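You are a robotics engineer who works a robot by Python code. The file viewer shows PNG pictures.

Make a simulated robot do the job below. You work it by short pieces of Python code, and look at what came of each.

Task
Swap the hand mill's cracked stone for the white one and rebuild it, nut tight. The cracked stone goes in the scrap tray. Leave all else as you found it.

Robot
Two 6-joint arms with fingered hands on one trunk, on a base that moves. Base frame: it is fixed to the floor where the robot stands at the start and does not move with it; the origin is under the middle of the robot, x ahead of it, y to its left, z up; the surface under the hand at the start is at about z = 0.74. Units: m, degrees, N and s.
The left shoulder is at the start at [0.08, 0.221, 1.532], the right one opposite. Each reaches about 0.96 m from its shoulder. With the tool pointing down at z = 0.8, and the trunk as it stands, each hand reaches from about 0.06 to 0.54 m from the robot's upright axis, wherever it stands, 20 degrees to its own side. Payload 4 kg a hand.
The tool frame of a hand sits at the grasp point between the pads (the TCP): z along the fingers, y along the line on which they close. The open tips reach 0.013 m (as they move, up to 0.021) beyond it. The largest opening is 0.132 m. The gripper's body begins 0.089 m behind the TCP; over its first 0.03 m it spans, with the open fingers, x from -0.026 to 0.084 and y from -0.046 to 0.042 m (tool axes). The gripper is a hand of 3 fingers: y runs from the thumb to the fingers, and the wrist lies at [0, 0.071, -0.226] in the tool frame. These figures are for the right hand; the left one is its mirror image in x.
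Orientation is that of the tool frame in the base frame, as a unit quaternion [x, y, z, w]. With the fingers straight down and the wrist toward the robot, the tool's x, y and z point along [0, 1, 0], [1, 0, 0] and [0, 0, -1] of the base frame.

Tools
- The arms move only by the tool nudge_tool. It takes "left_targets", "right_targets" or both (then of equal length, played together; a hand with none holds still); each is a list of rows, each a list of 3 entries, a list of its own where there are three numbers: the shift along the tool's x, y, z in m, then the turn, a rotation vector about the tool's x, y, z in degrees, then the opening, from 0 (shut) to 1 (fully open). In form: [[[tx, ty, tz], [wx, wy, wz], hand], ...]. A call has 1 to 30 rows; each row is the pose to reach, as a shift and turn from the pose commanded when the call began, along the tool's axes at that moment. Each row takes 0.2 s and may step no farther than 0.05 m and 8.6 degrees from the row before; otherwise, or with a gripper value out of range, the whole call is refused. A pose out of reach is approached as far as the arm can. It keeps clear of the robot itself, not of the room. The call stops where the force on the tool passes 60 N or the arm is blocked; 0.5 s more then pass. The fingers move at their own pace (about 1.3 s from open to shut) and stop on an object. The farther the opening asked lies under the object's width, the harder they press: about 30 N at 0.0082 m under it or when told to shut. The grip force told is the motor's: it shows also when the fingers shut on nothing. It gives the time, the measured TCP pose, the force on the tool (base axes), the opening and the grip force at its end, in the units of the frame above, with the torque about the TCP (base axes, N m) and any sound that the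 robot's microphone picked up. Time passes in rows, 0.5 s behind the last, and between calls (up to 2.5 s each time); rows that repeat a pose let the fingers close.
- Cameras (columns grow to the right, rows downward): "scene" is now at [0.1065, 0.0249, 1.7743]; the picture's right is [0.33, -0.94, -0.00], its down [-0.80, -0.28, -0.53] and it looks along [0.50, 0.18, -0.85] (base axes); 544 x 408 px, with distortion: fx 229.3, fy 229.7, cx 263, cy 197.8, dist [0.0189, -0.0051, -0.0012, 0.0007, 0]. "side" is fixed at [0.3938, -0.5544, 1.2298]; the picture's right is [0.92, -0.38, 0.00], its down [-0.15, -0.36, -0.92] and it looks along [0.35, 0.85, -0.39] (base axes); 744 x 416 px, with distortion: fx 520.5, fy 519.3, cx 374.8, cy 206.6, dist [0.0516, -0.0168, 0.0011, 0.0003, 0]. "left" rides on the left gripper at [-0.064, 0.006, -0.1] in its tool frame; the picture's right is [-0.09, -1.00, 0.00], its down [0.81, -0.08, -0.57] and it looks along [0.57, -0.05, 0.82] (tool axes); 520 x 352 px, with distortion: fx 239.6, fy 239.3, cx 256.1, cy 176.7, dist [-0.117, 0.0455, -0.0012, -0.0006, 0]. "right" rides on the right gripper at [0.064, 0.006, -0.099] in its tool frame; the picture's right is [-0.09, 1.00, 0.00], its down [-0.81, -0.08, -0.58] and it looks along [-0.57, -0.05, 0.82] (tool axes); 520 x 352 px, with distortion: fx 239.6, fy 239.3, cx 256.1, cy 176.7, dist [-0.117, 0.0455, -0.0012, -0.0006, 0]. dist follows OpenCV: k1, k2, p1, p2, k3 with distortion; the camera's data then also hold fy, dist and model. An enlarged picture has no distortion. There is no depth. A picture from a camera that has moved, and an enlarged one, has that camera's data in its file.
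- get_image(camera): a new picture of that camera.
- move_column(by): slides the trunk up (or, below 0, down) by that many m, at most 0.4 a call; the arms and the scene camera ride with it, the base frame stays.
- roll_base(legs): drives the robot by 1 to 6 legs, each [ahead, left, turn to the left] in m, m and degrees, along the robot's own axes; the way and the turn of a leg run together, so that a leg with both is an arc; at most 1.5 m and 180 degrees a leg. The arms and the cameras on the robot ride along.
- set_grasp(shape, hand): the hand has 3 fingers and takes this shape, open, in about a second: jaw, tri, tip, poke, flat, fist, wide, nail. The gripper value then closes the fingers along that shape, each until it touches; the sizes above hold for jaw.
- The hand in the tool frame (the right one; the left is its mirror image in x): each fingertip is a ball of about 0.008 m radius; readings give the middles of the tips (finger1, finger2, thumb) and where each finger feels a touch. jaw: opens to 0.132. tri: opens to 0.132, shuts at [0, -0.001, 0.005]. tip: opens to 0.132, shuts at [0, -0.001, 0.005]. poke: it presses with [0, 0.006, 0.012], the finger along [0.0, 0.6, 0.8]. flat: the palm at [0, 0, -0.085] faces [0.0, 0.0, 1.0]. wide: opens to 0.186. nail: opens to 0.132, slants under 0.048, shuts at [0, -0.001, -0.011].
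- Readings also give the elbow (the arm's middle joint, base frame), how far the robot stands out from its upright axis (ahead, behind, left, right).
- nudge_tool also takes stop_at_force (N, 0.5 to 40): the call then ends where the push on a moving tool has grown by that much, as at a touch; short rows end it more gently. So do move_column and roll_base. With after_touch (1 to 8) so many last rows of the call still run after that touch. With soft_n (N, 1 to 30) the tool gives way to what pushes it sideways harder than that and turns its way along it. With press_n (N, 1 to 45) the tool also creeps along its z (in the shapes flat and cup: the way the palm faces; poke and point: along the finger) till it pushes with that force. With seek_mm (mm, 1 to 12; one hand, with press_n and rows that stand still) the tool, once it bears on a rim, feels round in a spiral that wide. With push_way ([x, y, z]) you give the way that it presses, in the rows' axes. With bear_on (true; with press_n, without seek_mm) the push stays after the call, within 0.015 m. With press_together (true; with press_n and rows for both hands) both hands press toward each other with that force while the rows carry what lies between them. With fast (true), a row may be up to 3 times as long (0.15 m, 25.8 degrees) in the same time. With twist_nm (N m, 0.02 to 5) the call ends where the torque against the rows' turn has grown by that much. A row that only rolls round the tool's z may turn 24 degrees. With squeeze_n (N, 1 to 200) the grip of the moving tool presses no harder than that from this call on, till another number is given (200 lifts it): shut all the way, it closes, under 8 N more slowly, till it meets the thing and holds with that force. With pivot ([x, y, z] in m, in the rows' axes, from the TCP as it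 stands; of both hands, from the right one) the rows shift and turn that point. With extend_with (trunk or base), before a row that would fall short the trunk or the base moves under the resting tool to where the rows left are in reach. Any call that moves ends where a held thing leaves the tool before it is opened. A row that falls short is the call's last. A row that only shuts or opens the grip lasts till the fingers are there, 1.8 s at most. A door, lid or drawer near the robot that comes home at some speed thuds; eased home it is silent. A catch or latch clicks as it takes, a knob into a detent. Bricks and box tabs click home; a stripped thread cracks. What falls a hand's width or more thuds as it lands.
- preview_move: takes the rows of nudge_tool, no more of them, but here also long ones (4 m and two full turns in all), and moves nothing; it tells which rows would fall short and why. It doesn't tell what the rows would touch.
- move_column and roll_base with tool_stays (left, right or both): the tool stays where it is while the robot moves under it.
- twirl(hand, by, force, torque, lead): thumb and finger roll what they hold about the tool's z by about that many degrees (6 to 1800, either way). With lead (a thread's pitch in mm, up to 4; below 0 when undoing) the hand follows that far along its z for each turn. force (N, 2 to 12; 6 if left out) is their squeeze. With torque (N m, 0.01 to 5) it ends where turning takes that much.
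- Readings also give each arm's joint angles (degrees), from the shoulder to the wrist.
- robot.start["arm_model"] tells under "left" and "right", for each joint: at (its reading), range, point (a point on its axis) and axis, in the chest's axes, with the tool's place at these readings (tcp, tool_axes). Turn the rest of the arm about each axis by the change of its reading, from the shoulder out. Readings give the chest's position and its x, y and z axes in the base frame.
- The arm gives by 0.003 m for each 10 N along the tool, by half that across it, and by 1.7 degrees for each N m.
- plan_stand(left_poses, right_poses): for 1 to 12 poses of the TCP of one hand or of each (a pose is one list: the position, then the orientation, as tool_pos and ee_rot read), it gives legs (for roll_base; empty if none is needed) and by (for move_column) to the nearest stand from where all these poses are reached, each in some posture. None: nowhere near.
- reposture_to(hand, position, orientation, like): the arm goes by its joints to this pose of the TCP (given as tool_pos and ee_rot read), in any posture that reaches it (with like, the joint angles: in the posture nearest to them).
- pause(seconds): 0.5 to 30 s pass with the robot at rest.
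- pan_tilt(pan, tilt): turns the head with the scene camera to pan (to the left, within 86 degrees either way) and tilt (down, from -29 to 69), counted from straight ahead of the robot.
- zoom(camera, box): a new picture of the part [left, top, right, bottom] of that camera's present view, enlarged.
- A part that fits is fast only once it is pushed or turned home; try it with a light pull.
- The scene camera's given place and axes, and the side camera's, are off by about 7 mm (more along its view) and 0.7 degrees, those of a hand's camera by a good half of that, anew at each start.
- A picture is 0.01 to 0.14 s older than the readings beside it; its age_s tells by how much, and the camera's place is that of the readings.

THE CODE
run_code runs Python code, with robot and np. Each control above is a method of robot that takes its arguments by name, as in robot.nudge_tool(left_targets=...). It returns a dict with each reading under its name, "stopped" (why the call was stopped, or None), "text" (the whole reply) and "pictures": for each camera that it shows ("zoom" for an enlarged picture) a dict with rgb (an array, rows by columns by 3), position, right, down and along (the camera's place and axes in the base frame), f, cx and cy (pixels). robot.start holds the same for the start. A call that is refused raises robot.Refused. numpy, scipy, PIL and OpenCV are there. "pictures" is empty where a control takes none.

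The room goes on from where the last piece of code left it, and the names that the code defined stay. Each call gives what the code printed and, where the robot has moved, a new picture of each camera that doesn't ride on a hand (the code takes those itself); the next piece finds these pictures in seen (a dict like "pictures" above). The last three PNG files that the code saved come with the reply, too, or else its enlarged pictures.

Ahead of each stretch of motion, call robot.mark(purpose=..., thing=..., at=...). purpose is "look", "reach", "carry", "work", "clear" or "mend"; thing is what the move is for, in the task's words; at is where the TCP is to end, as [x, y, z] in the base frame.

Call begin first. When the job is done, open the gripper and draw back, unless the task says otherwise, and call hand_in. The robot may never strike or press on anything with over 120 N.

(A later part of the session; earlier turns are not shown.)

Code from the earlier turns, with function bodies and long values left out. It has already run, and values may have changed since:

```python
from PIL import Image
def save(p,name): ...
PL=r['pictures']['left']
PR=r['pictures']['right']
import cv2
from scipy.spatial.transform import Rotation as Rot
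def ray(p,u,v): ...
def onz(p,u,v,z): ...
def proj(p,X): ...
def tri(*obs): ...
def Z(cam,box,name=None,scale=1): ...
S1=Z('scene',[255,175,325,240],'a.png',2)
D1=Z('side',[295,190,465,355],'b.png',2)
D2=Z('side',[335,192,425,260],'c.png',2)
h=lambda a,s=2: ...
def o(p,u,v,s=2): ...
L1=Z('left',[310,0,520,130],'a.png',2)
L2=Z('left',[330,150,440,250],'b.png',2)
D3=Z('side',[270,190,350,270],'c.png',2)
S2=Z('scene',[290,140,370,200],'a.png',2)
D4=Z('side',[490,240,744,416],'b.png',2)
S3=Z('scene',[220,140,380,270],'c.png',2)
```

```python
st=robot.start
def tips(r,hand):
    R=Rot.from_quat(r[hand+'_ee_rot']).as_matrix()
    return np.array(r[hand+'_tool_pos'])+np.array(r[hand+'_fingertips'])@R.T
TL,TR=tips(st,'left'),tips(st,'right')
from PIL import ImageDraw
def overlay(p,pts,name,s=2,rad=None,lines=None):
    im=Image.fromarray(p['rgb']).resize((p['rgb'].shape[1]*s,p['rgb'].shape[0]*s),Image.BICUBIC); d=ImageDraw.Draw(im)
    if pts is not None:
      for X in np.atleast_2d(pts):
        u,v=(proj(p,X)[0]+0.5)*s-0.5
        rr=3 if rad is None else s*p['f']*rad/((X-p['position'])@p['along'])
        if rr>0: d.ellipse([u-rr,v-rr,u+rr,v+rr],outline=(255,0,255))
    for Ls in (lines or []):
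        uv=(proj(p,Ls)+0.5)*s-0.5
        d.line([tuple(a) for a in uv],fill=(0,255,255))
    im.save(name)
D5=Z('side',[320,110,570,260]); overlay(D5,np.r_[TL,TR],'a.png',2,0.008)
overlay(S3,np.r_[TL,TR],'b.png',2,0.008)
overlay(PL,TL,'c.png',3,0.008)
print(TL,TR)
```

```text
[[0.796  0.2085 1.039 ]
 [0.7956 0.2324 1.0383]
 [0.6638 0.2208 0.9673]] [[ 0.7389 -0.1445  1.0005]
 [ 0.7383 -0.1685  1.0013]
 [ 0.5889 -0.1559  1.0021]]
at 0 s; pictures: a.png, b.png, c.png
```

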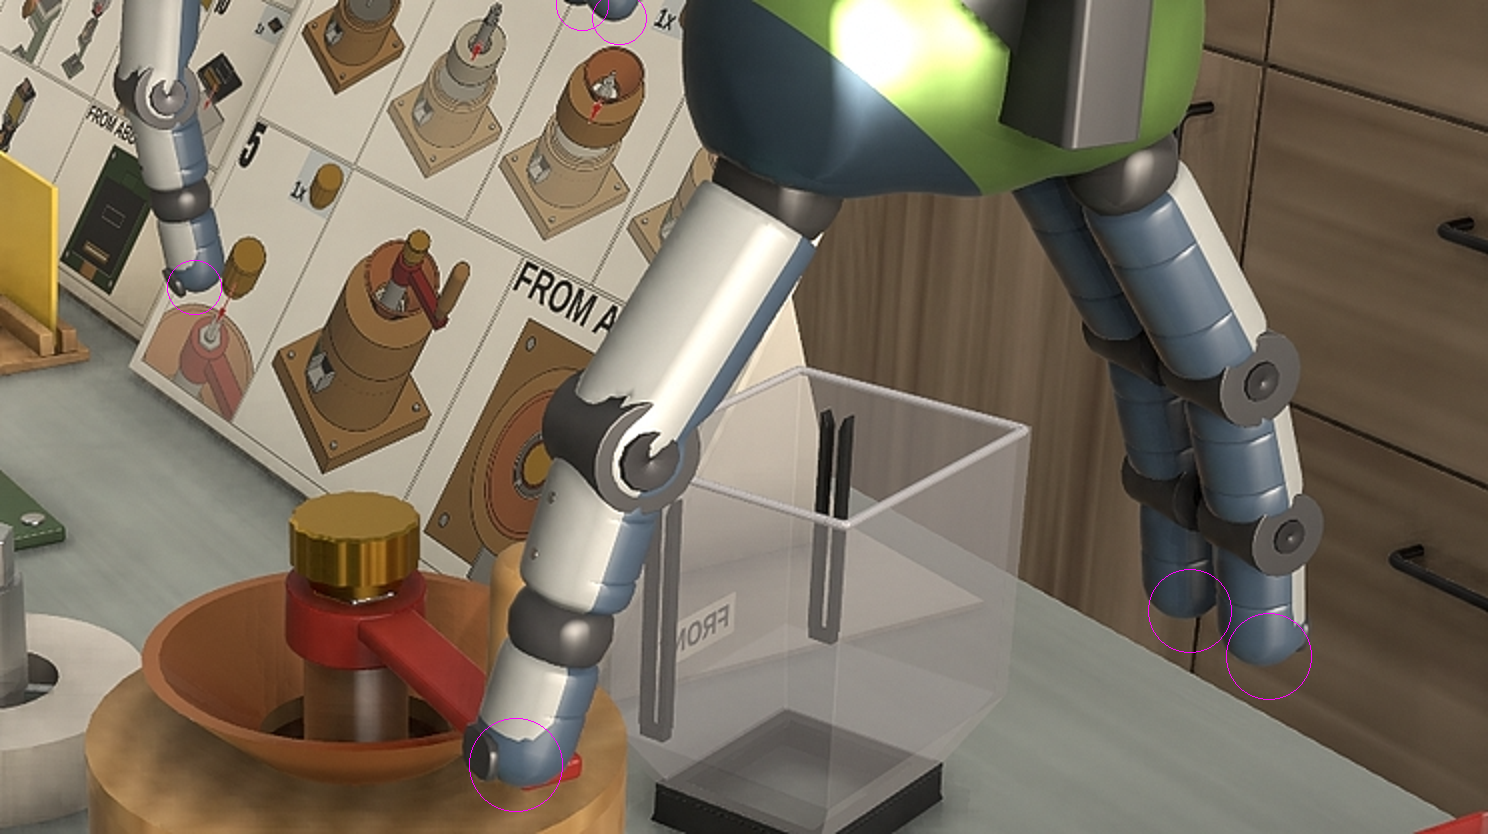

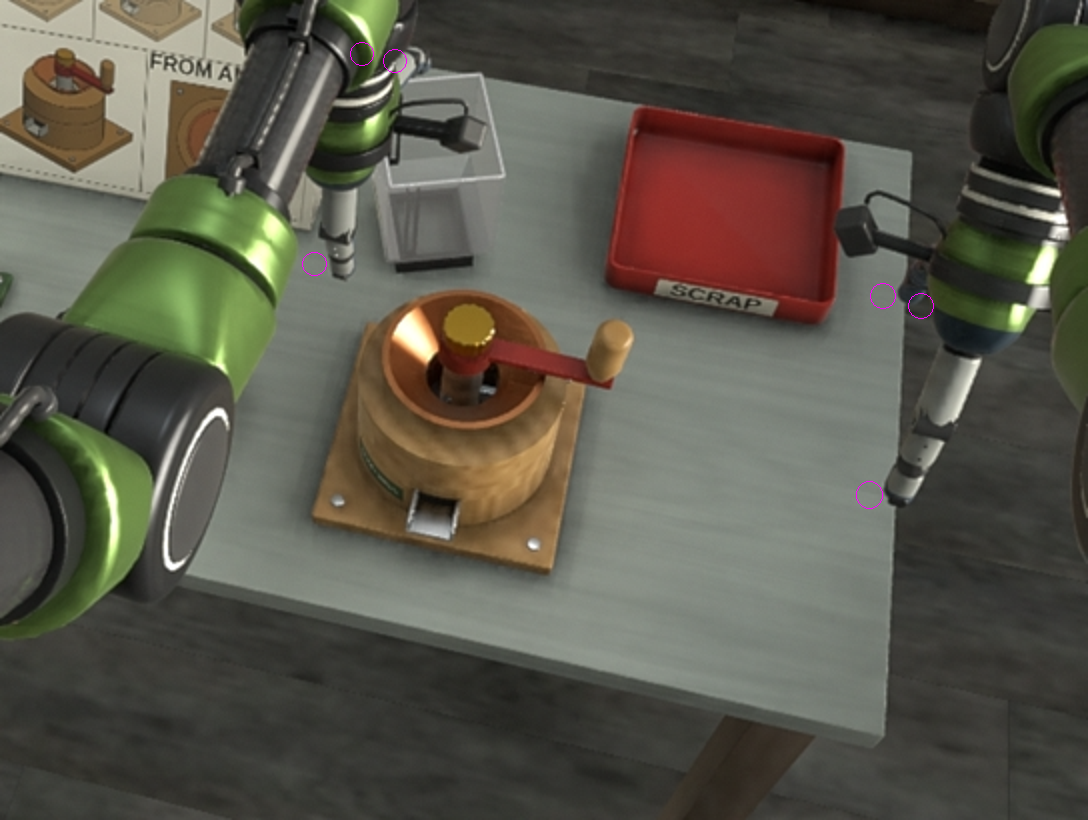

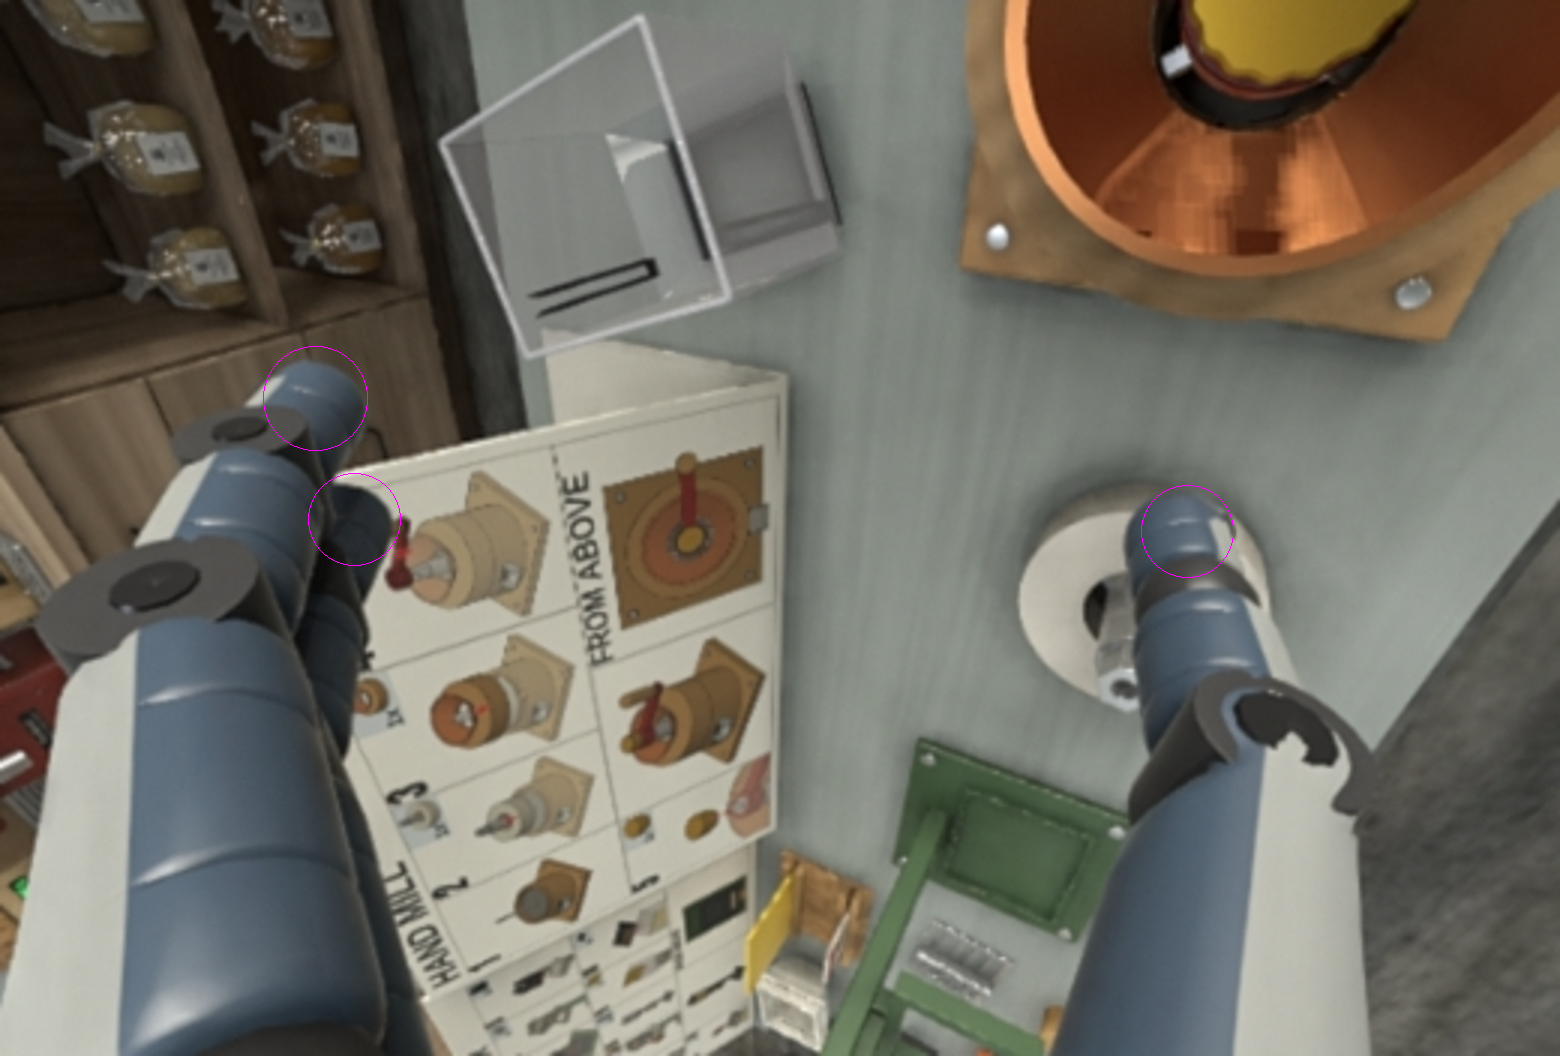

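```python
from scipy.optimize import least_squares
overlay(PR,TR,'c.png',3,0.008)
R1=Z('right',[400,0,520,70],'a.png',2)
def corr(p,c):
    # c: 3 shift, 3 rotation, both in camera axes
    q=dict(p); A=np.c_[p['right'],p['down'],p['along']]
    U,_,Vt=np.linalg.svd(A); A=U@Vt
    B=A@Rot.from_rotvec(c[3:]).as_matrix()
    q['position']=np.array(p['position'])+A@c[:3]; q['right'],q['down'],q['along']=B.T
    return q
# observations: (camera, picture, u, v, point name, sigma m)
def ob(cam,p,u,v,n,s=2,sig=0.001): return (cam,p,h(u,s),h(v,s),n,sig)
known={'Rt':TR[2],'R1':TR[0],'R2':TR[1],'Lt':TL[2],'L1':TL[0],'L2':TL[1]}
OBS=[ob('side',D5,524,741,'Rt'),ob('side',D5,1184,577,'R1'),ob('side',D5,1264,624,'R2'),ob('side',D5,197,266,'Lt'),ob('side',D5,612,-7,'L1',sig=0.002),
ob('scene',S3,343,267,'Lt',sig=0.0015),ob('scene',S3,900,493,'Rt',sig=0.0015),ob('scene',S3,912,291,'R1',sig=0.0015),ob('scene',S3,417,61,'L1',sig=0.002),
ob('left',PL,312,412,'L1',3),ob('left',PL,349,530,'L2',3),ob('left',PL,1180,539,'Lt',3),
ob('scene',S1,517,209,'nut'),ob('side',D2,674,134,'nut'),
ob('scene',S1,647,646,'bFR'),ob('side',D1,606,711,'bFR'),
ob('scene',S1,712,320,'bBR',sig=0.002),ob('side',D1,1048,569,'bBR'),
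ob('scene',S1,254,560,'bFL'),ob('left',L1,800,496,'bFL'),
ob('scene',S1,682,700,'cFR'),ob('side',D1,582,765,'cFR'),
ob('scene',S1,205,590,'cFL'),ob('side',D1,350,461,'cFL'),ob('left',L1,852,570,'cFL'),
ob('scene',S1,316,206,'cBL'),ob('left',L1,52,470,'cBL'),
ob('left',L2,432,549,'stone'),ob('side',D3,706,163,'stone'),
ob('scene',S2,929,329,'tBR'),ob('side',D4,1409,501,'tBR'),
ob('scene',S3,884,736,'tFR'),ob('right',PR,576,372,'tFR',3),
ob('side',D5,802,370,'boxBL'),ob('left',PL,528,355,'boxBL',3),
ob('side',D5,1028,429,'boxBR'),ob('left',PL,443,146,'boxBR',3),ob('scene',S3,482,76,'boxBR',sig=0.002),
ob('side',D5,846,525,'boxFR'),ob('left',PL,641,19,'boxFR',3),ob('scene',S3,503,176,'boxFR',sig=0.002),
ob('left',PL,729,299,'boxFL',3),ob('scene',S3,388,184,'boxFL',sig=0.002),
ob('side',D3,263,246,'g1'),ob('left',PL,1117,832,'g1',3),ob('side',D3,808,140,'g2'),ob('left',PL,928,759,'g2',3),ob('side',D3,106,55,'g3'),ob('left',PL,1066,934,'g3',3),
]
cams=['scene','side','left','right']
def bundle(OBS,known,extra=None):
    names=sorted({o_[4] for o_ in OBS if o_[4] not in known})
    X0=[]
    for n in names:
        oo=[(o_[1],o_[2],o_[3]) for o_ in OBS if o_[4]==n]
        X0.append(tri(*oo)[0] if len(oo)>1 else onz(*oo[0],0.8))
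    def unpack(x):
        C={c:x[6*i:6*i+6] for i,c in enumerate(cams)}
        P=dict(known); P.update({n:x[24+3*i:27+3*i] for i,n in enumerate(names)}); return C,P
    def res(x):
        C,P=unpack(x); r=[]
        for cam,p,u,v,n,sig in OBS:
            q=corr(p,C[cam]); d=(P[n]-q['position'])@q['along']
            r+=list((proj(q,P[n])[0]-[u,v])/p['f']*d/sig)
        for c in cams:
            k=1 if c in('scene','side') else 0.6
            r+=list(C[c][:3]/(np.array([0.005,0.005,0.008])*k))+list(C[c][3:]/(np.radians(0.6)*k))
        if extra: r+=list(extra(P))
        return np.array(r)
    s=least_squares(res,np.r_[np.zeros(24),np.ravel(X0)],loss='soft_l1',x_scale=0.01)
    C,P=unpack(s.x); rr=res(s.x)
    for i,o_ in enumerate(OBS):
        if np.abs(rr[2*i:2*i+2]).max()>1.5: print('resid',o_[0],o_[4],rr[2*i:2*i+2])
    return C,P
def ex(P): return [(P['tBR'][2]-P['tFR'][2])/0.0005,(P['bFR'][2]-P['bBR'][2])/0.0005,(P['bFR'][2]-P['bFL'][2])/0.0005,(P['cFR'][2]-P['cFL'][2])/0.0005,(P['cFR'][2]-P['cBL'][2])/0.0005,(P['g1'][2]-P['g2'][2])/0.0005,(P['g1'][2]-P['g3'][2])/0.0005,(P['boxFR'][2]-P['boxBL'][2])/0.0005,(P['boxFR'][2]-P['boxBR'][2])/0.0005,(P['boxFR'][2]-P['boxFL'][2])/0.0005]+list(((P['cFR']+P['cBL'])/2-P['nut'])[:2]/0.001)
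C,P=bundle(OBS,known,ex)
for c in C: print(c,C[c][:3],np.degrees(C[c][3:]))
for n in P: print(n,P[n])
```

```text
scene [-0.0013  0.0022 -0.0034] [ 0.2195 -1.017   0.5299]
side [-0.0014 -0.0003 -0.0049] [-0.4993  0.0628  0.5041]
left [ 0.0009 -0.0015 -0.0007] [0.111  0.1126 0.0147]
right [-0.0001  0.0002  0.    ] [-0.0158 -0.01   -0.0065]
Rt [ 0.5889 -0.1559  1.0021]
R1 [ 0.7389 -0.1445  1.0005]
R2 [ 0.7383 -0.1685  1.0013]
Lt [0.6638 0.2208 0.9673]
L1 [0.796  0.2085 1.039 ]
L2 [0.7956 0.2324 1.0383]
bBR [0.76   0.058  0.7583]
bFL [0.5925 0.2009 0.7583]
bFR [0.6058 0.0453 0.7583]
boxBL [0.9122 0.2778 0.8788]
boxBR [0.9511 0.1966 0.8787]
boxFL [0.8124 0.2316 0.8788]
boxFR [0.8508 0.1489 0.8788]
cBL [0.7616 0.2305 0.7557]
cFL [0.5748 0.2148 0.7558]
cFR [0.5908 0.0272 0.7557]
g1 [0.5763 0.5463 0.7493]
g2 [0.7046 0.5568 0.7492]
g3 [0.5648 0.6744 0.7493]
nut [0.6766 0.1291 0.9196]
stone [0.6315 0.3699 0.8285]
tBR [ 1.1169 -0.1822  0.737 ]
tFR [ 0.5506 -0.2324  0.737 ]
at 0 s; pictures: c.png, a.png
```

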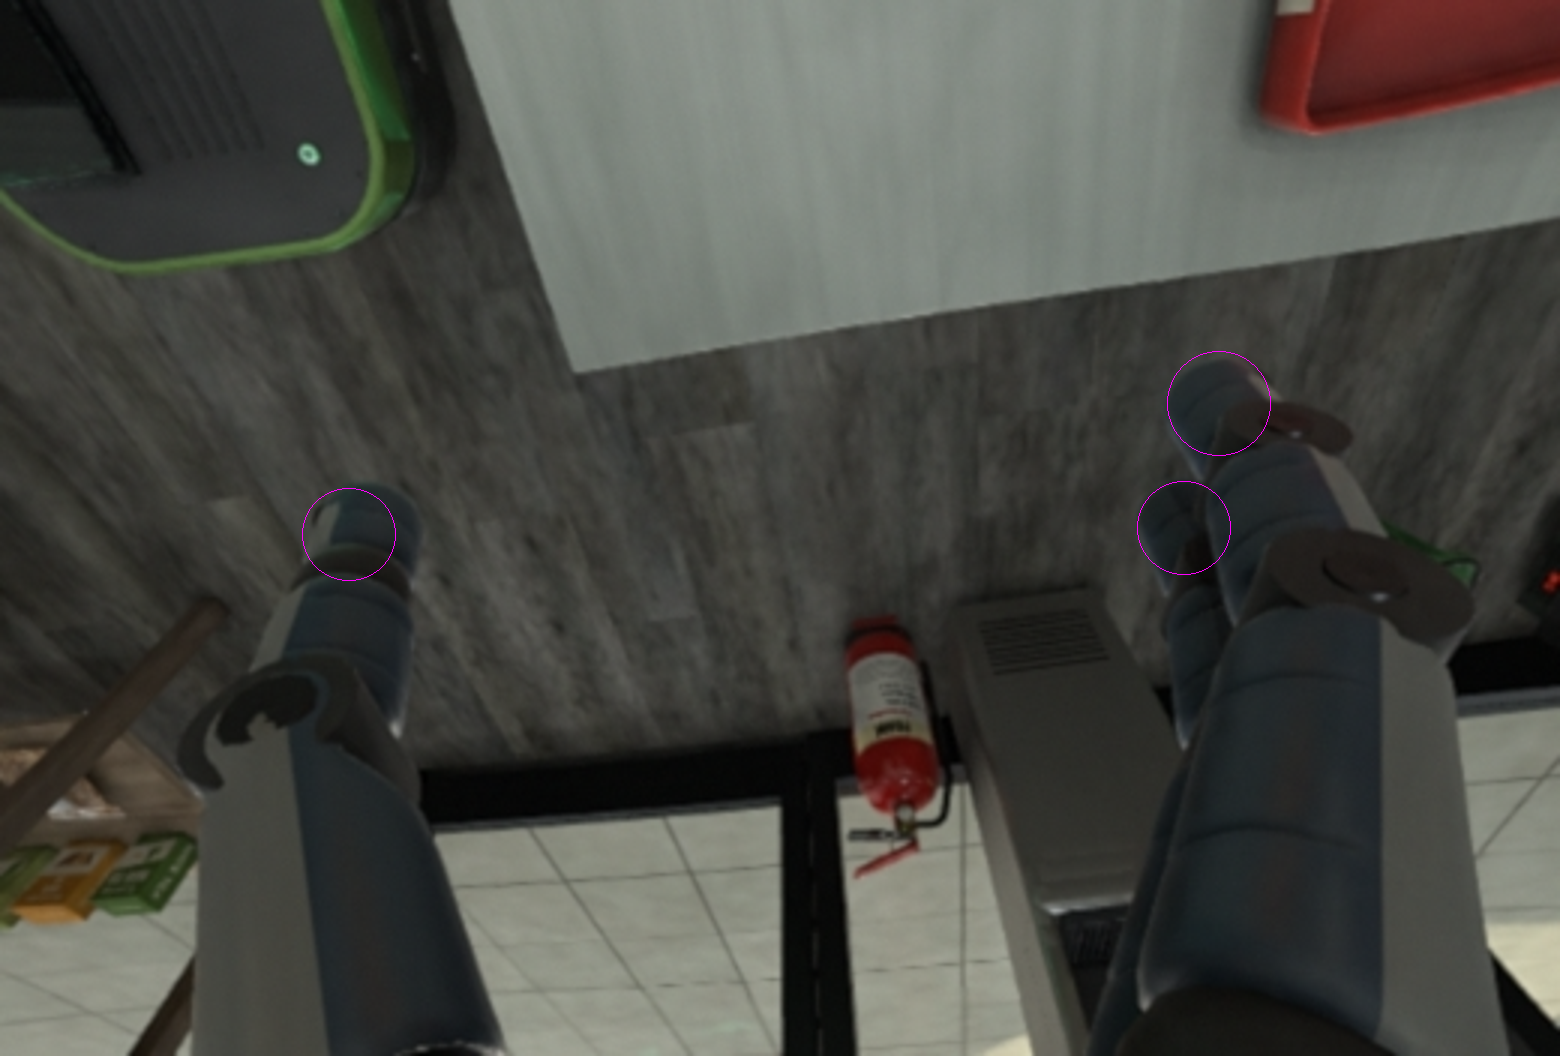

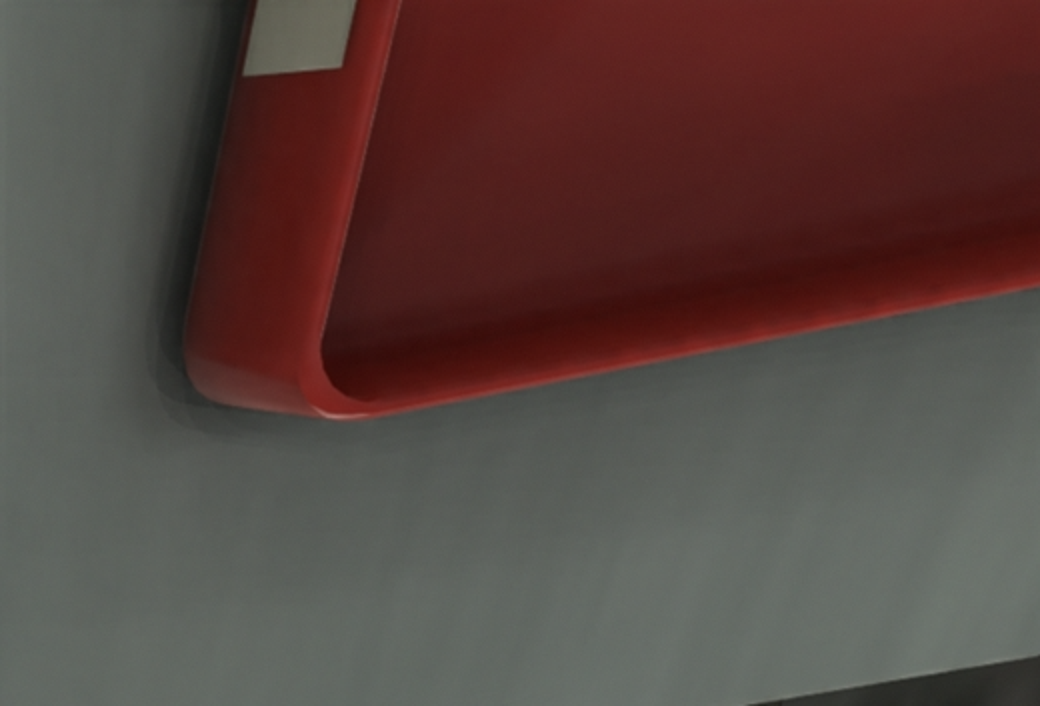

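```python
OBS+=[ob('right',PR,1221,410,'R1',3),ob('right',PR,1187,530,'R2',3),ob('right',PR,364,532,'Rt',3),
ob('right',R1,342,68,'labT'),ob('side',D4,626,432,'labT'),ob('scene',S2,641,652,'labT'),
ob('right',R1,243,77,'labB'),ob('side',D4,616,491,'labB'),ob('scene',S2,630,685,'labB')]
C,P=bundle(OBS,known,ex)
for c in C: print(c,C[c][:3],np.degrees(C[c][3:]))
for n in ['nut','stone','tFR','tBR','labT','labB','cFR','cBL']: print(n,P[n])
cS=lambda p:corr(p,C['scene']); cD=lambda p:corr(p,C['side']); cL=lambda p:corr(p,C['left']); cR=lambda p:corr(p,C['right'])
def circ(c,r,z,n=60):
    t=np.linspace(0,2*np.pi,n); return np.c_[c[0]+r*np.cos(t),c[1]+r*np.sin(t),np.full(n,z)]
def fitcirc(obs,x0,fix=None,s=2):
    # obs: list of (pic,[(u,v)..]); x0=(cx,cy,r,z); fix: indices kept
    x0=np.array(x0,float); fr=[i for i in range(4) if not(fix and i in fix)]
    def res(y):
        x=x0.copy(); x[fr]=y; r=[]
        for p,pts in obs:
            for u,v in pts:
                X=onz(p,h(u,s),h(v,s),x[3]); r.append(np.hypot(*(X[:2]-x[:2]))-x[2])
        return r
    so=least_squares(res,x0[fr],x_scale=0.01); x=x0.copy(); x[fr]=so.x; return x,float(np.sqrt(np.mean(np.square(so.fun))))
M=P['nut'][:2]
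print('rim',fitcirc([(cD(D2),[(204,455),(300,572),(660,650),(500,262),(300,324)]),(cS(S1),[(344,275),(510,416),(510,138),(671,275),(390,370),(630,375)])],[*M,0.055,0.88]))
print('lid top',fitcirc([(cD(D1),[(470,272),(717,383),(560,352),(880,354),(963,272)]),(cS(S1),[(297,320),(500,491),(712,330),(380,455),(620,460)])],[*M,0.075,0.85]))
print('seam',fitcirc([(cD(D1),[(560,509),(640,533),(740,541),(850,521),(930,482)])],[*M,0.075,0.80],fix=[0,1]))
print('nut',fitcirc([(cD(D2),[(529,148),(640,194),(740,188),(819,135),(670,79)])],[*M,0.02,0.92],fix=[0,1]))
print('nut knurl bottom',fitcirc([(cD(D2),[(531,238),(670,289),(600,280),(760,274),(817,230)])],[*M,0.02,0.90],fix=[0,1]))
print('hub top',fitcirc([(cD(D2),[(521,290),(660,355),(580,339),(832,285)])],[*M,0.02,0.90],fix=[0,1]))
print('hub bot',fitcirc([(cD(D2),[(520,402),(670,471),(580,454),(740,464)])],[*M,0.02,0.88],fix=[0,1]))
W=P['stone'][:2]
print('stone top',fitcirc([(cD(D3),[(419,465),(700,577),(520,550),(880,551),(810,317),(520,358),(1000,395)]),(cL(L2),[(183,340),(300,170),(430,144),(250,495),(340,555)])],[*W,0.055,0.77]))
print('stone bottom',fitcirc([(cD(D3),[(436,625),(700,720),(550,700),(880,693)])],[*W,0.055,0.74],fix=[0,1]))
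print('stone eye',fitcirc([(cD(D3),[(587,448),(720,500),(857,433),(630,487),(820,477),(820,397)])],[*W,0.025,0.77],fix=[0,1]))
print('shoulder',fitcirc([(cD(D3),[(635,260),(715,287),(790,254),(670,281),(760,278)])],[*W,0.014,0.81],fix=[0,1]))
print('bore',fitcirc([(cD(D3),[(675,164),(706,177),(737,162),(706,151)])],[*W,0.005,0.83],fix=[0,1]))
for uv in [(641,172),(690,193),(752,182),(770,152),(724,138),(659,148)]:
    X=onz(cD(D3),h(uv[0]),h(uv[1]),P['stone'][2]); d=X[:2]-W; print('hex',np.hypot(*d),np.degrees(np.arctan2(d[1],d[0])))
print('crank end',tri(o(cS(S1),806,317),o(cD(D2),1170,662)))
for uv in [(338,234),(783,303),(762,655),(272,572)]: print('tray',onz(cS(S2),h(uv[0]),h(uv[1]),0.773))
for uv in [(690,80),(1148,315),(755,494),(320,198)]: print('tray',onz(cD(D4),h(uv[0]),h(uv[1]),0.773))
```

```text
scene [-0.0025  0.0022 -0.0036] [ 0.2289 -0.9532  0.5907]
side [-0.0014 -0.0002 -0.0047] [-0.4876  0.067   0.4914]
left [ 0.0009 -0.0015 -0.0008] [0.1109 0.0902 0.0197]
right [-0.0018 -0.0002 -0.0019] [-0.0467  0.0653 -0.2524]
nut [0.6766 0.1291 0.9196]
stone [0.6315 0.37   0.8285]
tFR [ 0.5493 -0.2318  0.7384]
tBR [ 1.1154 -0.1828  0.7383]
labT [ 0.8832 -0.0921  0.7706]
labB [ 0.8827 -0.0925  0.7493]
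cFR [0.5908 0.0272 0.7558]
cBL [0.7617 0.2304 0.7557]
rim (array([0.6772, 0.1302, 0.0607, 0.8768]), 0.0004886007204808265)
lid top (array([0.6778, 0.1306, 0.0778, 0.852 ]), 0.0009484544368560336)
seam (array([0.6766, 0.1291, 0.0811, 0.8015]), 0.000917941008115314)
nut (array([0.6766, 0.1291, 0.0188, 0.919 ]), 0.00022008755472085442)
nut knurl bottom (array([0.6766, 0.1291, 0.0182, 0.9061]), 0.00025494044408205487)
hub top (array([0.6766, 0.1291, 0.0199, 0.8978]), 0.00038354002360999675)
hub bot (array([0.6766, 0.1291, 0.02  , 0.8818]), 0.0003368427062863392)
stone top (array([0.6315, 0.3711, 0.0583, 0.7697]), 0.0010391757159462093)
stone bottom (array([0.6315, 0.37  , 0.0586, 0.7406]), 0.000319833886468531)
stone eye (array([0.6315, 0.37  , 0.0258, 0.7699]), 0.0003683656356506063)
shoulder (array([0.6315, 0.37  , 0.0147, 0.8095]), 0.00047874995907276933)
bore (array([0.6315, 0.37  , 0.0061, 0.8284]), 0.00027667762752812047)
hex 0.012639965386041917 175.19022040072636
hex 0.014191585149320408 -118.77418423264217
hex 0.01322267400995639 -66.21049655959368
hex 0.01262667815872605 2.44309706322406
hex 0.01258913662924927 58.984654994730626
hex 0.012725130768787566 119.73877264456873
crank end (array([0.6898, 0.0218, 0.89  ]), [0.0039, 0.0039])
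tray [1.0566 0.0667 0.773 ]
tray [ 1.0769 -0.1168  0.773 ]
tray [ 0.8946 -0.1356  0.773 ]
tray [0.8735 0.0523 0.773 ]
tray [1.0568 0.0695 0.773 ]
tray [ 1.0782 -0.1124  0.773 ]
tray [ 0.8946 -0.1323  0.773 ]
tray [0.8765 0.0542 0.773 ]
at 0 s; pictures: none, as the robot has not moved
```

```python
AM=st['arm_model']; JI=[0,1,3,4,5,6]
def rodr(a,t):
    K=np.array([[0,-a[2],a[1]],[a[2],0,-a[0]],[-a[1],a[0],0]]); return np.eye(3)+np.sin(t)*K+(1-np.cos(t))*K@K
def fk(hand,q,full=False):
    m=AM[hand]; R=np.eye(3); t=np.zeros(3); ax=[];pt=[]
    for k,j in enumerate(JI):
        a=np.array(m['axis'][j]); a/=np.linalg.norm(a); p=np.array(m['point'][j])
        ax.append(R@a); pt.append(R@p+t)
        Rj=rodr(a,np.radians(q[k]-m['at'][j])); t=R@(p-Rj@p)+t; R=R@Rj
    pos=R@np.array(m['tcp'])+t; Rt=R@np.array(m['tool_axes']).T
    return (pos,Rt,np.array(ax),np.array(pt)) if full else (pos,Rt)
LIM={h_:np.array([AM[h_]['range'][j] for j in JI]) for h_ in AM}
def ik(hand,pos,R,q0,it=60):
    q=np.array(q0,float)
    for i in range(it):
        p,Rt,ax,pt=fk(hand,q,True)
        e=np.r_[pos-p,0.3*Rot.from_matrix(R@Rt.T).as_rotvec()]
        if np.linalg.norm(e)<2e-4: break
        J=np.r_[np.cross(ax,p-pt).T,0.3*ax.T]
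        dq=np.degrees(J.T@np.linalg.solve(J@J.T+1e-5*np.eye(6),e))
        dq*=min(1,20/np.abs(dq).max()); q=np.clip(q+dq,LIM[hand][:,0],LIM[hand][:,1])
    return q,np.linalg.norm(e)
R0=np.array([[0,1,0],[1,0,0],[0,0,-1.]]).T
def Rz(d): return Rot.from_euler('z',d,degrees=True).as_matrix()
def Ry_(yaw): return Rz(yaw)@R0     # tool down, closing line (thumb to fingers) at heading yaw
def tochest(stand,pos,R):
    x,y,hd,z=stand; B=Rz(hd); return B.T@(np.array(pos)-[x,y,z])-[0.009,0,0],B.T@R
Q0={h_:[AM[h_]['at'][j] for j in JI] for h_ in AM}
def yawscan(hand,stand,pos):
    out={}
    for sg in (1,-1):
        pass
    s=-1 if hand=='right' else 1
    ok=[]
    for start in (s*90,-s*90):
        q=None
        for seed in ([0,30,60,40*np.sign(start),-80,90*np.sign(start)],[0,30,60,-40*np.sign(start),-80,-90*np.sign(start)],[0,30,60,40*np.sign(start),-80,-90*np.sign(start)],[0,30,60,-40*np.sign(start),-80,90*np.sign(start)]):
            qq,e=ik(hand,*tochest(stand,pos,Ry_(start)),seed)
            if e<1e-3 and qq[4]<0: q=qq;break
        if q is None: q=np.array([0,30,60,0,-80,0.])
        for d in (15,-15):
            qq=q.copy()
            for k in range(0,9):
                y=start+d*k
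                q2,e=ik(hand,*tochest(stand,pos,Ry_(y)),qq,25)
                if e<1e-3 and q2[4]<0: qq=q2; out[y]=q2
    return out
def fmt(out):
    ys=sorted(out); 
    if not ys: return '-'
    s=[];a=b=ys[0]
    for y in ys[1:]:
        if y==b+15:b=y
        else: s.append((a,b));a=b=y
    s.append((a,b)); return s
pts={'nut':[0.677,0.129,0.917],'millhi':[0.677,0.129,1.02],'white':[0.6315,0.37,0.80],'whitehi':[0.6315,0.37,1.0],'tray':[0.96,-0.025,0.805],'lidpark':[0.70,-0.10,0.81]}
import time
for stand in [(0.22,0.22,0,1.45),(0.22,0.22,0,1.35),(0.25,0.25,-10,1.40)]:
    t0=time.time();print(stand)
    for n,p_ in pts.items(): print('  R',n,fmt(yawscan('right',stand,p_)))
    for n in ['nut','millhi','white','whitehi']: print('  L',n,fmt(yawscan('left',stand,pts[n])))
    print(time.time()-t0)
```

```text
(0.22, 0.22, 0, 1.45)
  R nut [(-150, -75), (105, 180)]
  R millhi [(-150, -90), (135, 180)]
  R white [(-120, 210)]
  R whitehi [(-120, -45), (150, 210)]
  R tray -
  R lidpark [(-180, -75), (45, 150)]
  L nut [(-210, -120), (45, 120)]
  L millhi [(-210, -135), (60, 120)]
  L white [(-180, -75), (45, 150)]
  L whitehi [(-180, -120), (90, 150)]
5.1090407371521
(0.22, 0.22, 0, 1.35)
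  R nut [(-150, -90), (120, 180)]
  R millhi [(-135, -120), (150, 180)]
  R white [(-120, -30), (120, 210)]
  R whitehi [(-120, -60), (165, 210)]
  R tray [(-165, -105), (105, 165)]
  R lidpark [(-180, -105), (75, 150)]
  L nut [(-210, -135), (60, 120)]
  L millhi [(-195, -165), (75, 120)]
  L white [(-180, -105), (75, 150)]
  L whitehi [(-180, -150), (120, 150)]
5.854634761810303
(0.25, 0.25, -10, 1.4)
  R nut [(-150, -75), (120, 180)]
  R millhi [(-150, -105), (135, 180)]
  R white [(-120, -15), (105, 210)]
  R whitehi [(-120, -60), (150, 210)]
  R tray [(-165, -150), (135, 165)]
  R lidpark [(-180, -90), (60, 150)]
  L nut [(-210, -135), (45, 120)]
  L millhi [(-210, -165), (75, 120)]
  L white [(-180, -90), (60, 150)]
  L whitehi [(-165, -135), (105, 120)]
5.262395143508911
at 0 s; pictures: none, as the robot has not moved
```

```python
for stand in [(0.10,0.15,0,1.533),(0.15,0.15,0,1.533),(0.20,0.15,0,1.533),(0.20,0.25,0,1.533),(0.25,0.15,0,1.533),(0.2,0.15,0,1.585),(0.2,0.0,0,1.533)]:
    print(stand)
    for n,p_ in pts.items(): print('  R',n,fmt(yawscan('right',stand,p_)),end=';')
    print()
    for n in ['nut','millhi','white','whitehi']: print('  L',n,fmt(yawscan('left',stand,pts[n])),end=';')
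    print()
    for z in (1.4,1.35,1.3,1.25): print('   tray',z,fmt(yawscan('right',(*stand[:3],z),pts['tray'])),end='')
    print()
```

```text
(0.1, 0.15, 0, 1.533)
  R nut [(-150, 195)];  R millhi [(-150, -60), (105, 195)];  R white -;  R whitehi [(-120, -30), (120, 210)];  R tray -;  R lidpark [(-165, -105), (90, 165)];
  L nut [(-195, -75), (15, 135)];  L millhi [(-195, -105), (45, 135)];  L white [(-165, -30), (30, 165)];  L whitehi [(-165, -90), (90, 165)];
   tray 1.4 -   tray 1.35 -   tray 1.3 -   tray 1.25 -
(0.15, 0.15, 0, 1.533)
  R nut [(-150, -30), (75, 195)];  R millhi [(-135, -60), (105, 195)];  R white -;  R whitehi [(-120, 0), (90, 210)];  R tray -;  R lidpark [(-165, -60), (45, 165)];
  L nut [(-195, -75), (15, 135)];  L millhi [(-195, -105), (45, 135)];  L white [(-165, 165)];  L whitehi [(-165, -90), (90, 165)];
   tray 1.4 -   tray 1.35 -   tray 1.3 [(-165, -150), (165, 165)]   tray 1.25 [(-165, -135), (135, 165)]
(0.2, 0.15, 0, 1.533)
  R nut [(-135, -30), (90, 195)];  R millhi [(-135, -60), (120, 195)];  R white [(-120, -90)];  R whitehi [(-120, -15), (120, 210)];  R tray -;  R lidpark [(-180, 165)];
  L nut [(-195, -90), (30, 135)];  L millhi [(-195, -120), (60, 135)];  L white [(-165, 165)];  L whitehi [(-165, -90), (90, 165)];
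   tray 1.4 [(-165, -150), (165, 165)]   tray 1.35 [(-165, -120), (135, 165)]   tray 1.3 [(-165, -105), (105, 165)]   tray 1.25 [(-165, -90), (90, 165)]
(0.2, 0.25, 0, 1.533)
  R nut [(-150, -45), (75, 180)];  R millhi [(-150, -75), (105, 180)];  R white [(-120, -30), (120, 210)];  R whitehi [(-120, -30), (120, 210)];  R tray -;  R lidpark [(-180, 150)];
  L nut [(-210, 120)];  L millhi [(-210, -120), (30, 120)];  L white [(-180, 150)];  L whitehi [(-180, -105), (75, 150)];
   tray 1.4 [(-180, -165), (150, 165)]   tray 1.35 [(-165, -135), (120, 165)]   tray 1.3 [(-165, -120), (105, 165)]   tray 1.25 [(-165, -105), (90, 165)]
(0.25, 0.15, 0, 1.533)
  R nut [(-135, -30), (105, 195)];  R millhi [(-135, -60), (120, 195)];  R white [(-120, -60)];  R whitehi [(-105, -15), (120, 210)];  R tray -;  R lidpark [(-180, 165)];
  L nut [(-195, -105), (30, 135)];  L millhi [(-195, -120), (60, 135)];  L white [(-165, 165)];  L whitehi [(-165, -90), (90, 165)];
   tray 1.4 [(-165, -105), (105, 165)]   tray 1.35 [(-165, -75), (90, 165)]   tray 1.3 [(-165, -60), (75, 165)]   tray 1.25 [(-165, -60), (60, 165)]
(0.2, 0.15, 0, 1.585)
  R nut [(-135, 0), (60, 195)];  R millhi [(-135, -45), (105, 195)];  R white -;  R whitehi [(-120, 15), (90, 210)];  R tray -;  R lidpark [(-180, -60), (45, 165)];
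  L nut [(-195, 135)];  L millhi [(-195, -105), (45, 135)];  L white [(-165, 165)];  L whitehi [(-165, -75), (75, 165)];
   tray 1.4 [(-165, -150), (165, 165)]   tray 1.35 [(-165, -120), (135, 165)]   tray 1.3 [(-165, -105), (105, 165)]   tray 1.25 [(-165, -90), (90, 165)]
(0.2, 0.0, 0, 1.533)
  R nut [(-120, 210)];  R millhi [(-120, -30), (120, 210)];  R white -;  R whitehi [(-105, -75)];  R tray -;  R lidpark [(-150, 180)];
  L nut [(-180, -75), (60, 150)];  L millhi [(-180, -105), (75, 150)];  L white [(-150, 195)];  L whitehi [(-150, -60), (105, 195)];
   tray 1.4 -   tray 1.35 [(-150, -135), (165, 180)]   tray 1.3 [(-150, -120), (150, 180)]   tray 1.25 [(-150, -105), (135, 180)]
at 0 s; pictures: none, as the robot has not moved
```

```python
def sol(hand,stand,pos,yaw,seed=None):
    seeds=[seed] if seed is not None else [[0,30,60,a,-80,b] for a in (-40,40) for b in (-90,90)]
    for s_ in seeds:
        q,e=ik(hand,*tochest(stand,pos,Ry_(yaw)),s_)
        if e<1e-3 and q[4]<0: return np.round(q)
    return None
for stand in [(0.24,0.22,0,1.533),(0.22,0.24,0,1.533),(0.24,0.26,0,1.533)]:
    print(stand)
    for n,p_,y in [('nut',[.677,.129,.917],-105),('nut',[.677,.129,.917],-75),('nut',[.677,.129,.917],-135),('millhi',[.677,.129,1.02],-105),('white',[.6315,.37,.80],-95),('nutpark',[.6,-.07,.755],-105),('lidpark',[.74,-.095,.81],-105),('lidparkhi',[.74,-.095,.95],-105)]:
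        print(' R',n,y,sol('right',stand,p_,y))
    for z in (1.40,1.36,1.33):
        for y in (-120,-135): print(' R tray',z,y,sol('right',(*stand[:3],z),[.96,-.025,.803],y))
    for y in (30,40,50):
        print(' L crank',y,sol('left',stand,[.677,.129,.895],y),sol('left',stand,[.677,.129,.96],y))
D6=Z('side',[170,50,470,230],'a.png',2); S4=Z('scene',[100,110,280,240],'b.png',2)
```

```text
(0.24, 0.22, 0, 1.533)
 R nut -105 [-10.  -6. 100.  37. -77. 113.]
 R nut -75 [ -9.  -1.  94.  40. -96.  88.]
 R nut -135 [-15. -10. 104.  22. -60. 145.]
 R millhi -105 [-10.  -5. 116.  36. -91. 123.]
 R white -95 [-45.  12.  58.  37. -44. 119.]
 R nutpark -105 [ 28.  -6.  72.  39. -79.  64.]
 R lidpark -105 [ 22.  12.  60.  40. -81.  73.]
 R lidparkhi -105 [  22.    7.   90.   40. -101.   90.]
 R tray 1.4 -120 [  8.  44.  30.  42. -64.  96.]
 R tray 1.4 -135 [  7.  38.  41.  37. -58. 114.]
 R tray 1.36 -120 [  8.  40.  45.  39. -72. 104.]
 R tray 1.36 -135 [  7.  36.  52.  34. -65. 119.]
 R tray 1.33 -120 [  8.  39.  52.  38. -77. 108.]
 R tray 1.33 -135 [  7.  35.  58.  33. -70. 123.]
 L crank 30 [ -34.   20.   64.   36. -102.   66.] [ -34.   18.   77.   38. -111.   73.]
 L crank 40 [-33.  17.  68.  38. -97.  74.] [ -33.   16.   80.   40. -106.   81.]
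 L crank 50 [-33.  15.  71.  40. -92.  82.] [ -33.   14.   83.   41. -100.   89.]
(0.22, 0.24, 0, 1.533)
 R nut -105 [ -7.  -4.  98.  37. -79. 109.]
 R nut -75 [ -6.   2.  91.  40. -98.  85.]
 R nut -135 [-11.  -8. 102.  24. -62. 140.]
 R millhi -105 [ -7.  -2. 113.  37. -93. 120.]
 R white -95 [-41.  12.  58.  38. -46. 115.]
 R nutpark -105 [ 30.  -2.  67.  39. -80.  63.]
 R lidpark -105 [ 24.  17.  53.  40. -80.  71.]
 R lidparkhi -105 [  24.   11.   85.   40. -101.   88.]
 R tray 1.4 -120 None
 R tray 1.4 -135 [  9.  48.  23.  41. -52. 106.]
 R tray 1.36 -120 [ 10.  48.  30.  41. -68.  98.]
 R tray 1.36 -135 [  9.  42.  41.  36. -62. 115.]
 R tray 1.33 -120 [ 10.  45.  41.  39. -74. 103.]
 R tray 1.33 -135 [  9.  40.  49.  34. -67. 119.]
 L crank 30 [-34.  25.  56.  36. -99.  64.] [ -34.   23.   70.   38. -109.   72.]
 L crank 40 [-34.  23.  60.  38. -94.  73.] [ -34.   21.   73.   40. -104.   80.]
 L crank 50 [-34.  20.  63.  40. -89.  81.] [-34.  19.  76.  40. -98.  89.]
(0.24, 0.26, 0, 1.533)
 R nut -105 [ -4.  -7. 101.  38. -81. 107.]
 R nut -75 [  -3.   -2.   95.   40. -100.   83.]
 R nut -135 [ -8. -12. 105.  26. -63. 137.]
 R millhi -105 [ -4.  -5. 116.  38. -95. 118.]
 R white -95 [-41.   7.  65.  37. -48. 116.]
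 R nutpark -105 [ 35.  -3.  69.  37. -83.  60.]
 R lidpark -105 [ 27.  15.  56.  39. -83.  69.]
 R lidparkhi -105 [  27.   10.   87.   40. -103.   85.]
 R tray 1.4 -120 [ 12.  48.  22.  43. -64.  91.]
 R tray 1.4 -135 [ 11.  40.  37.  38. -59. 109.]
 R tray 1.36 -120 [ 12.  42.  41.  40. -73. 100.]
 R tray 1.36 -135 [ 11.  37.  49.  36. -66. 115.]
 R tray 1.33 -120 [ 12.  40.  49.  39. -78. 104.]
 R tray 1.33 -135 [ 11.  36.  56.  34. -71. 119.]
 L crank 30 [-37.  24.  57.  37. -98.  67.] [ -37.   22.   71.   39. -107.   75.]
 L crank 40 [-37.  22.  61.  39. -93.  76.] [ -37.   20.   74.   40. -102.   83.]
 L crank 50 [-37.  19.  65.  40. -88.  84.] [-37.  18.  77.  40. -96.  91.]
at 0 s; pictures: a.png, b.png
```

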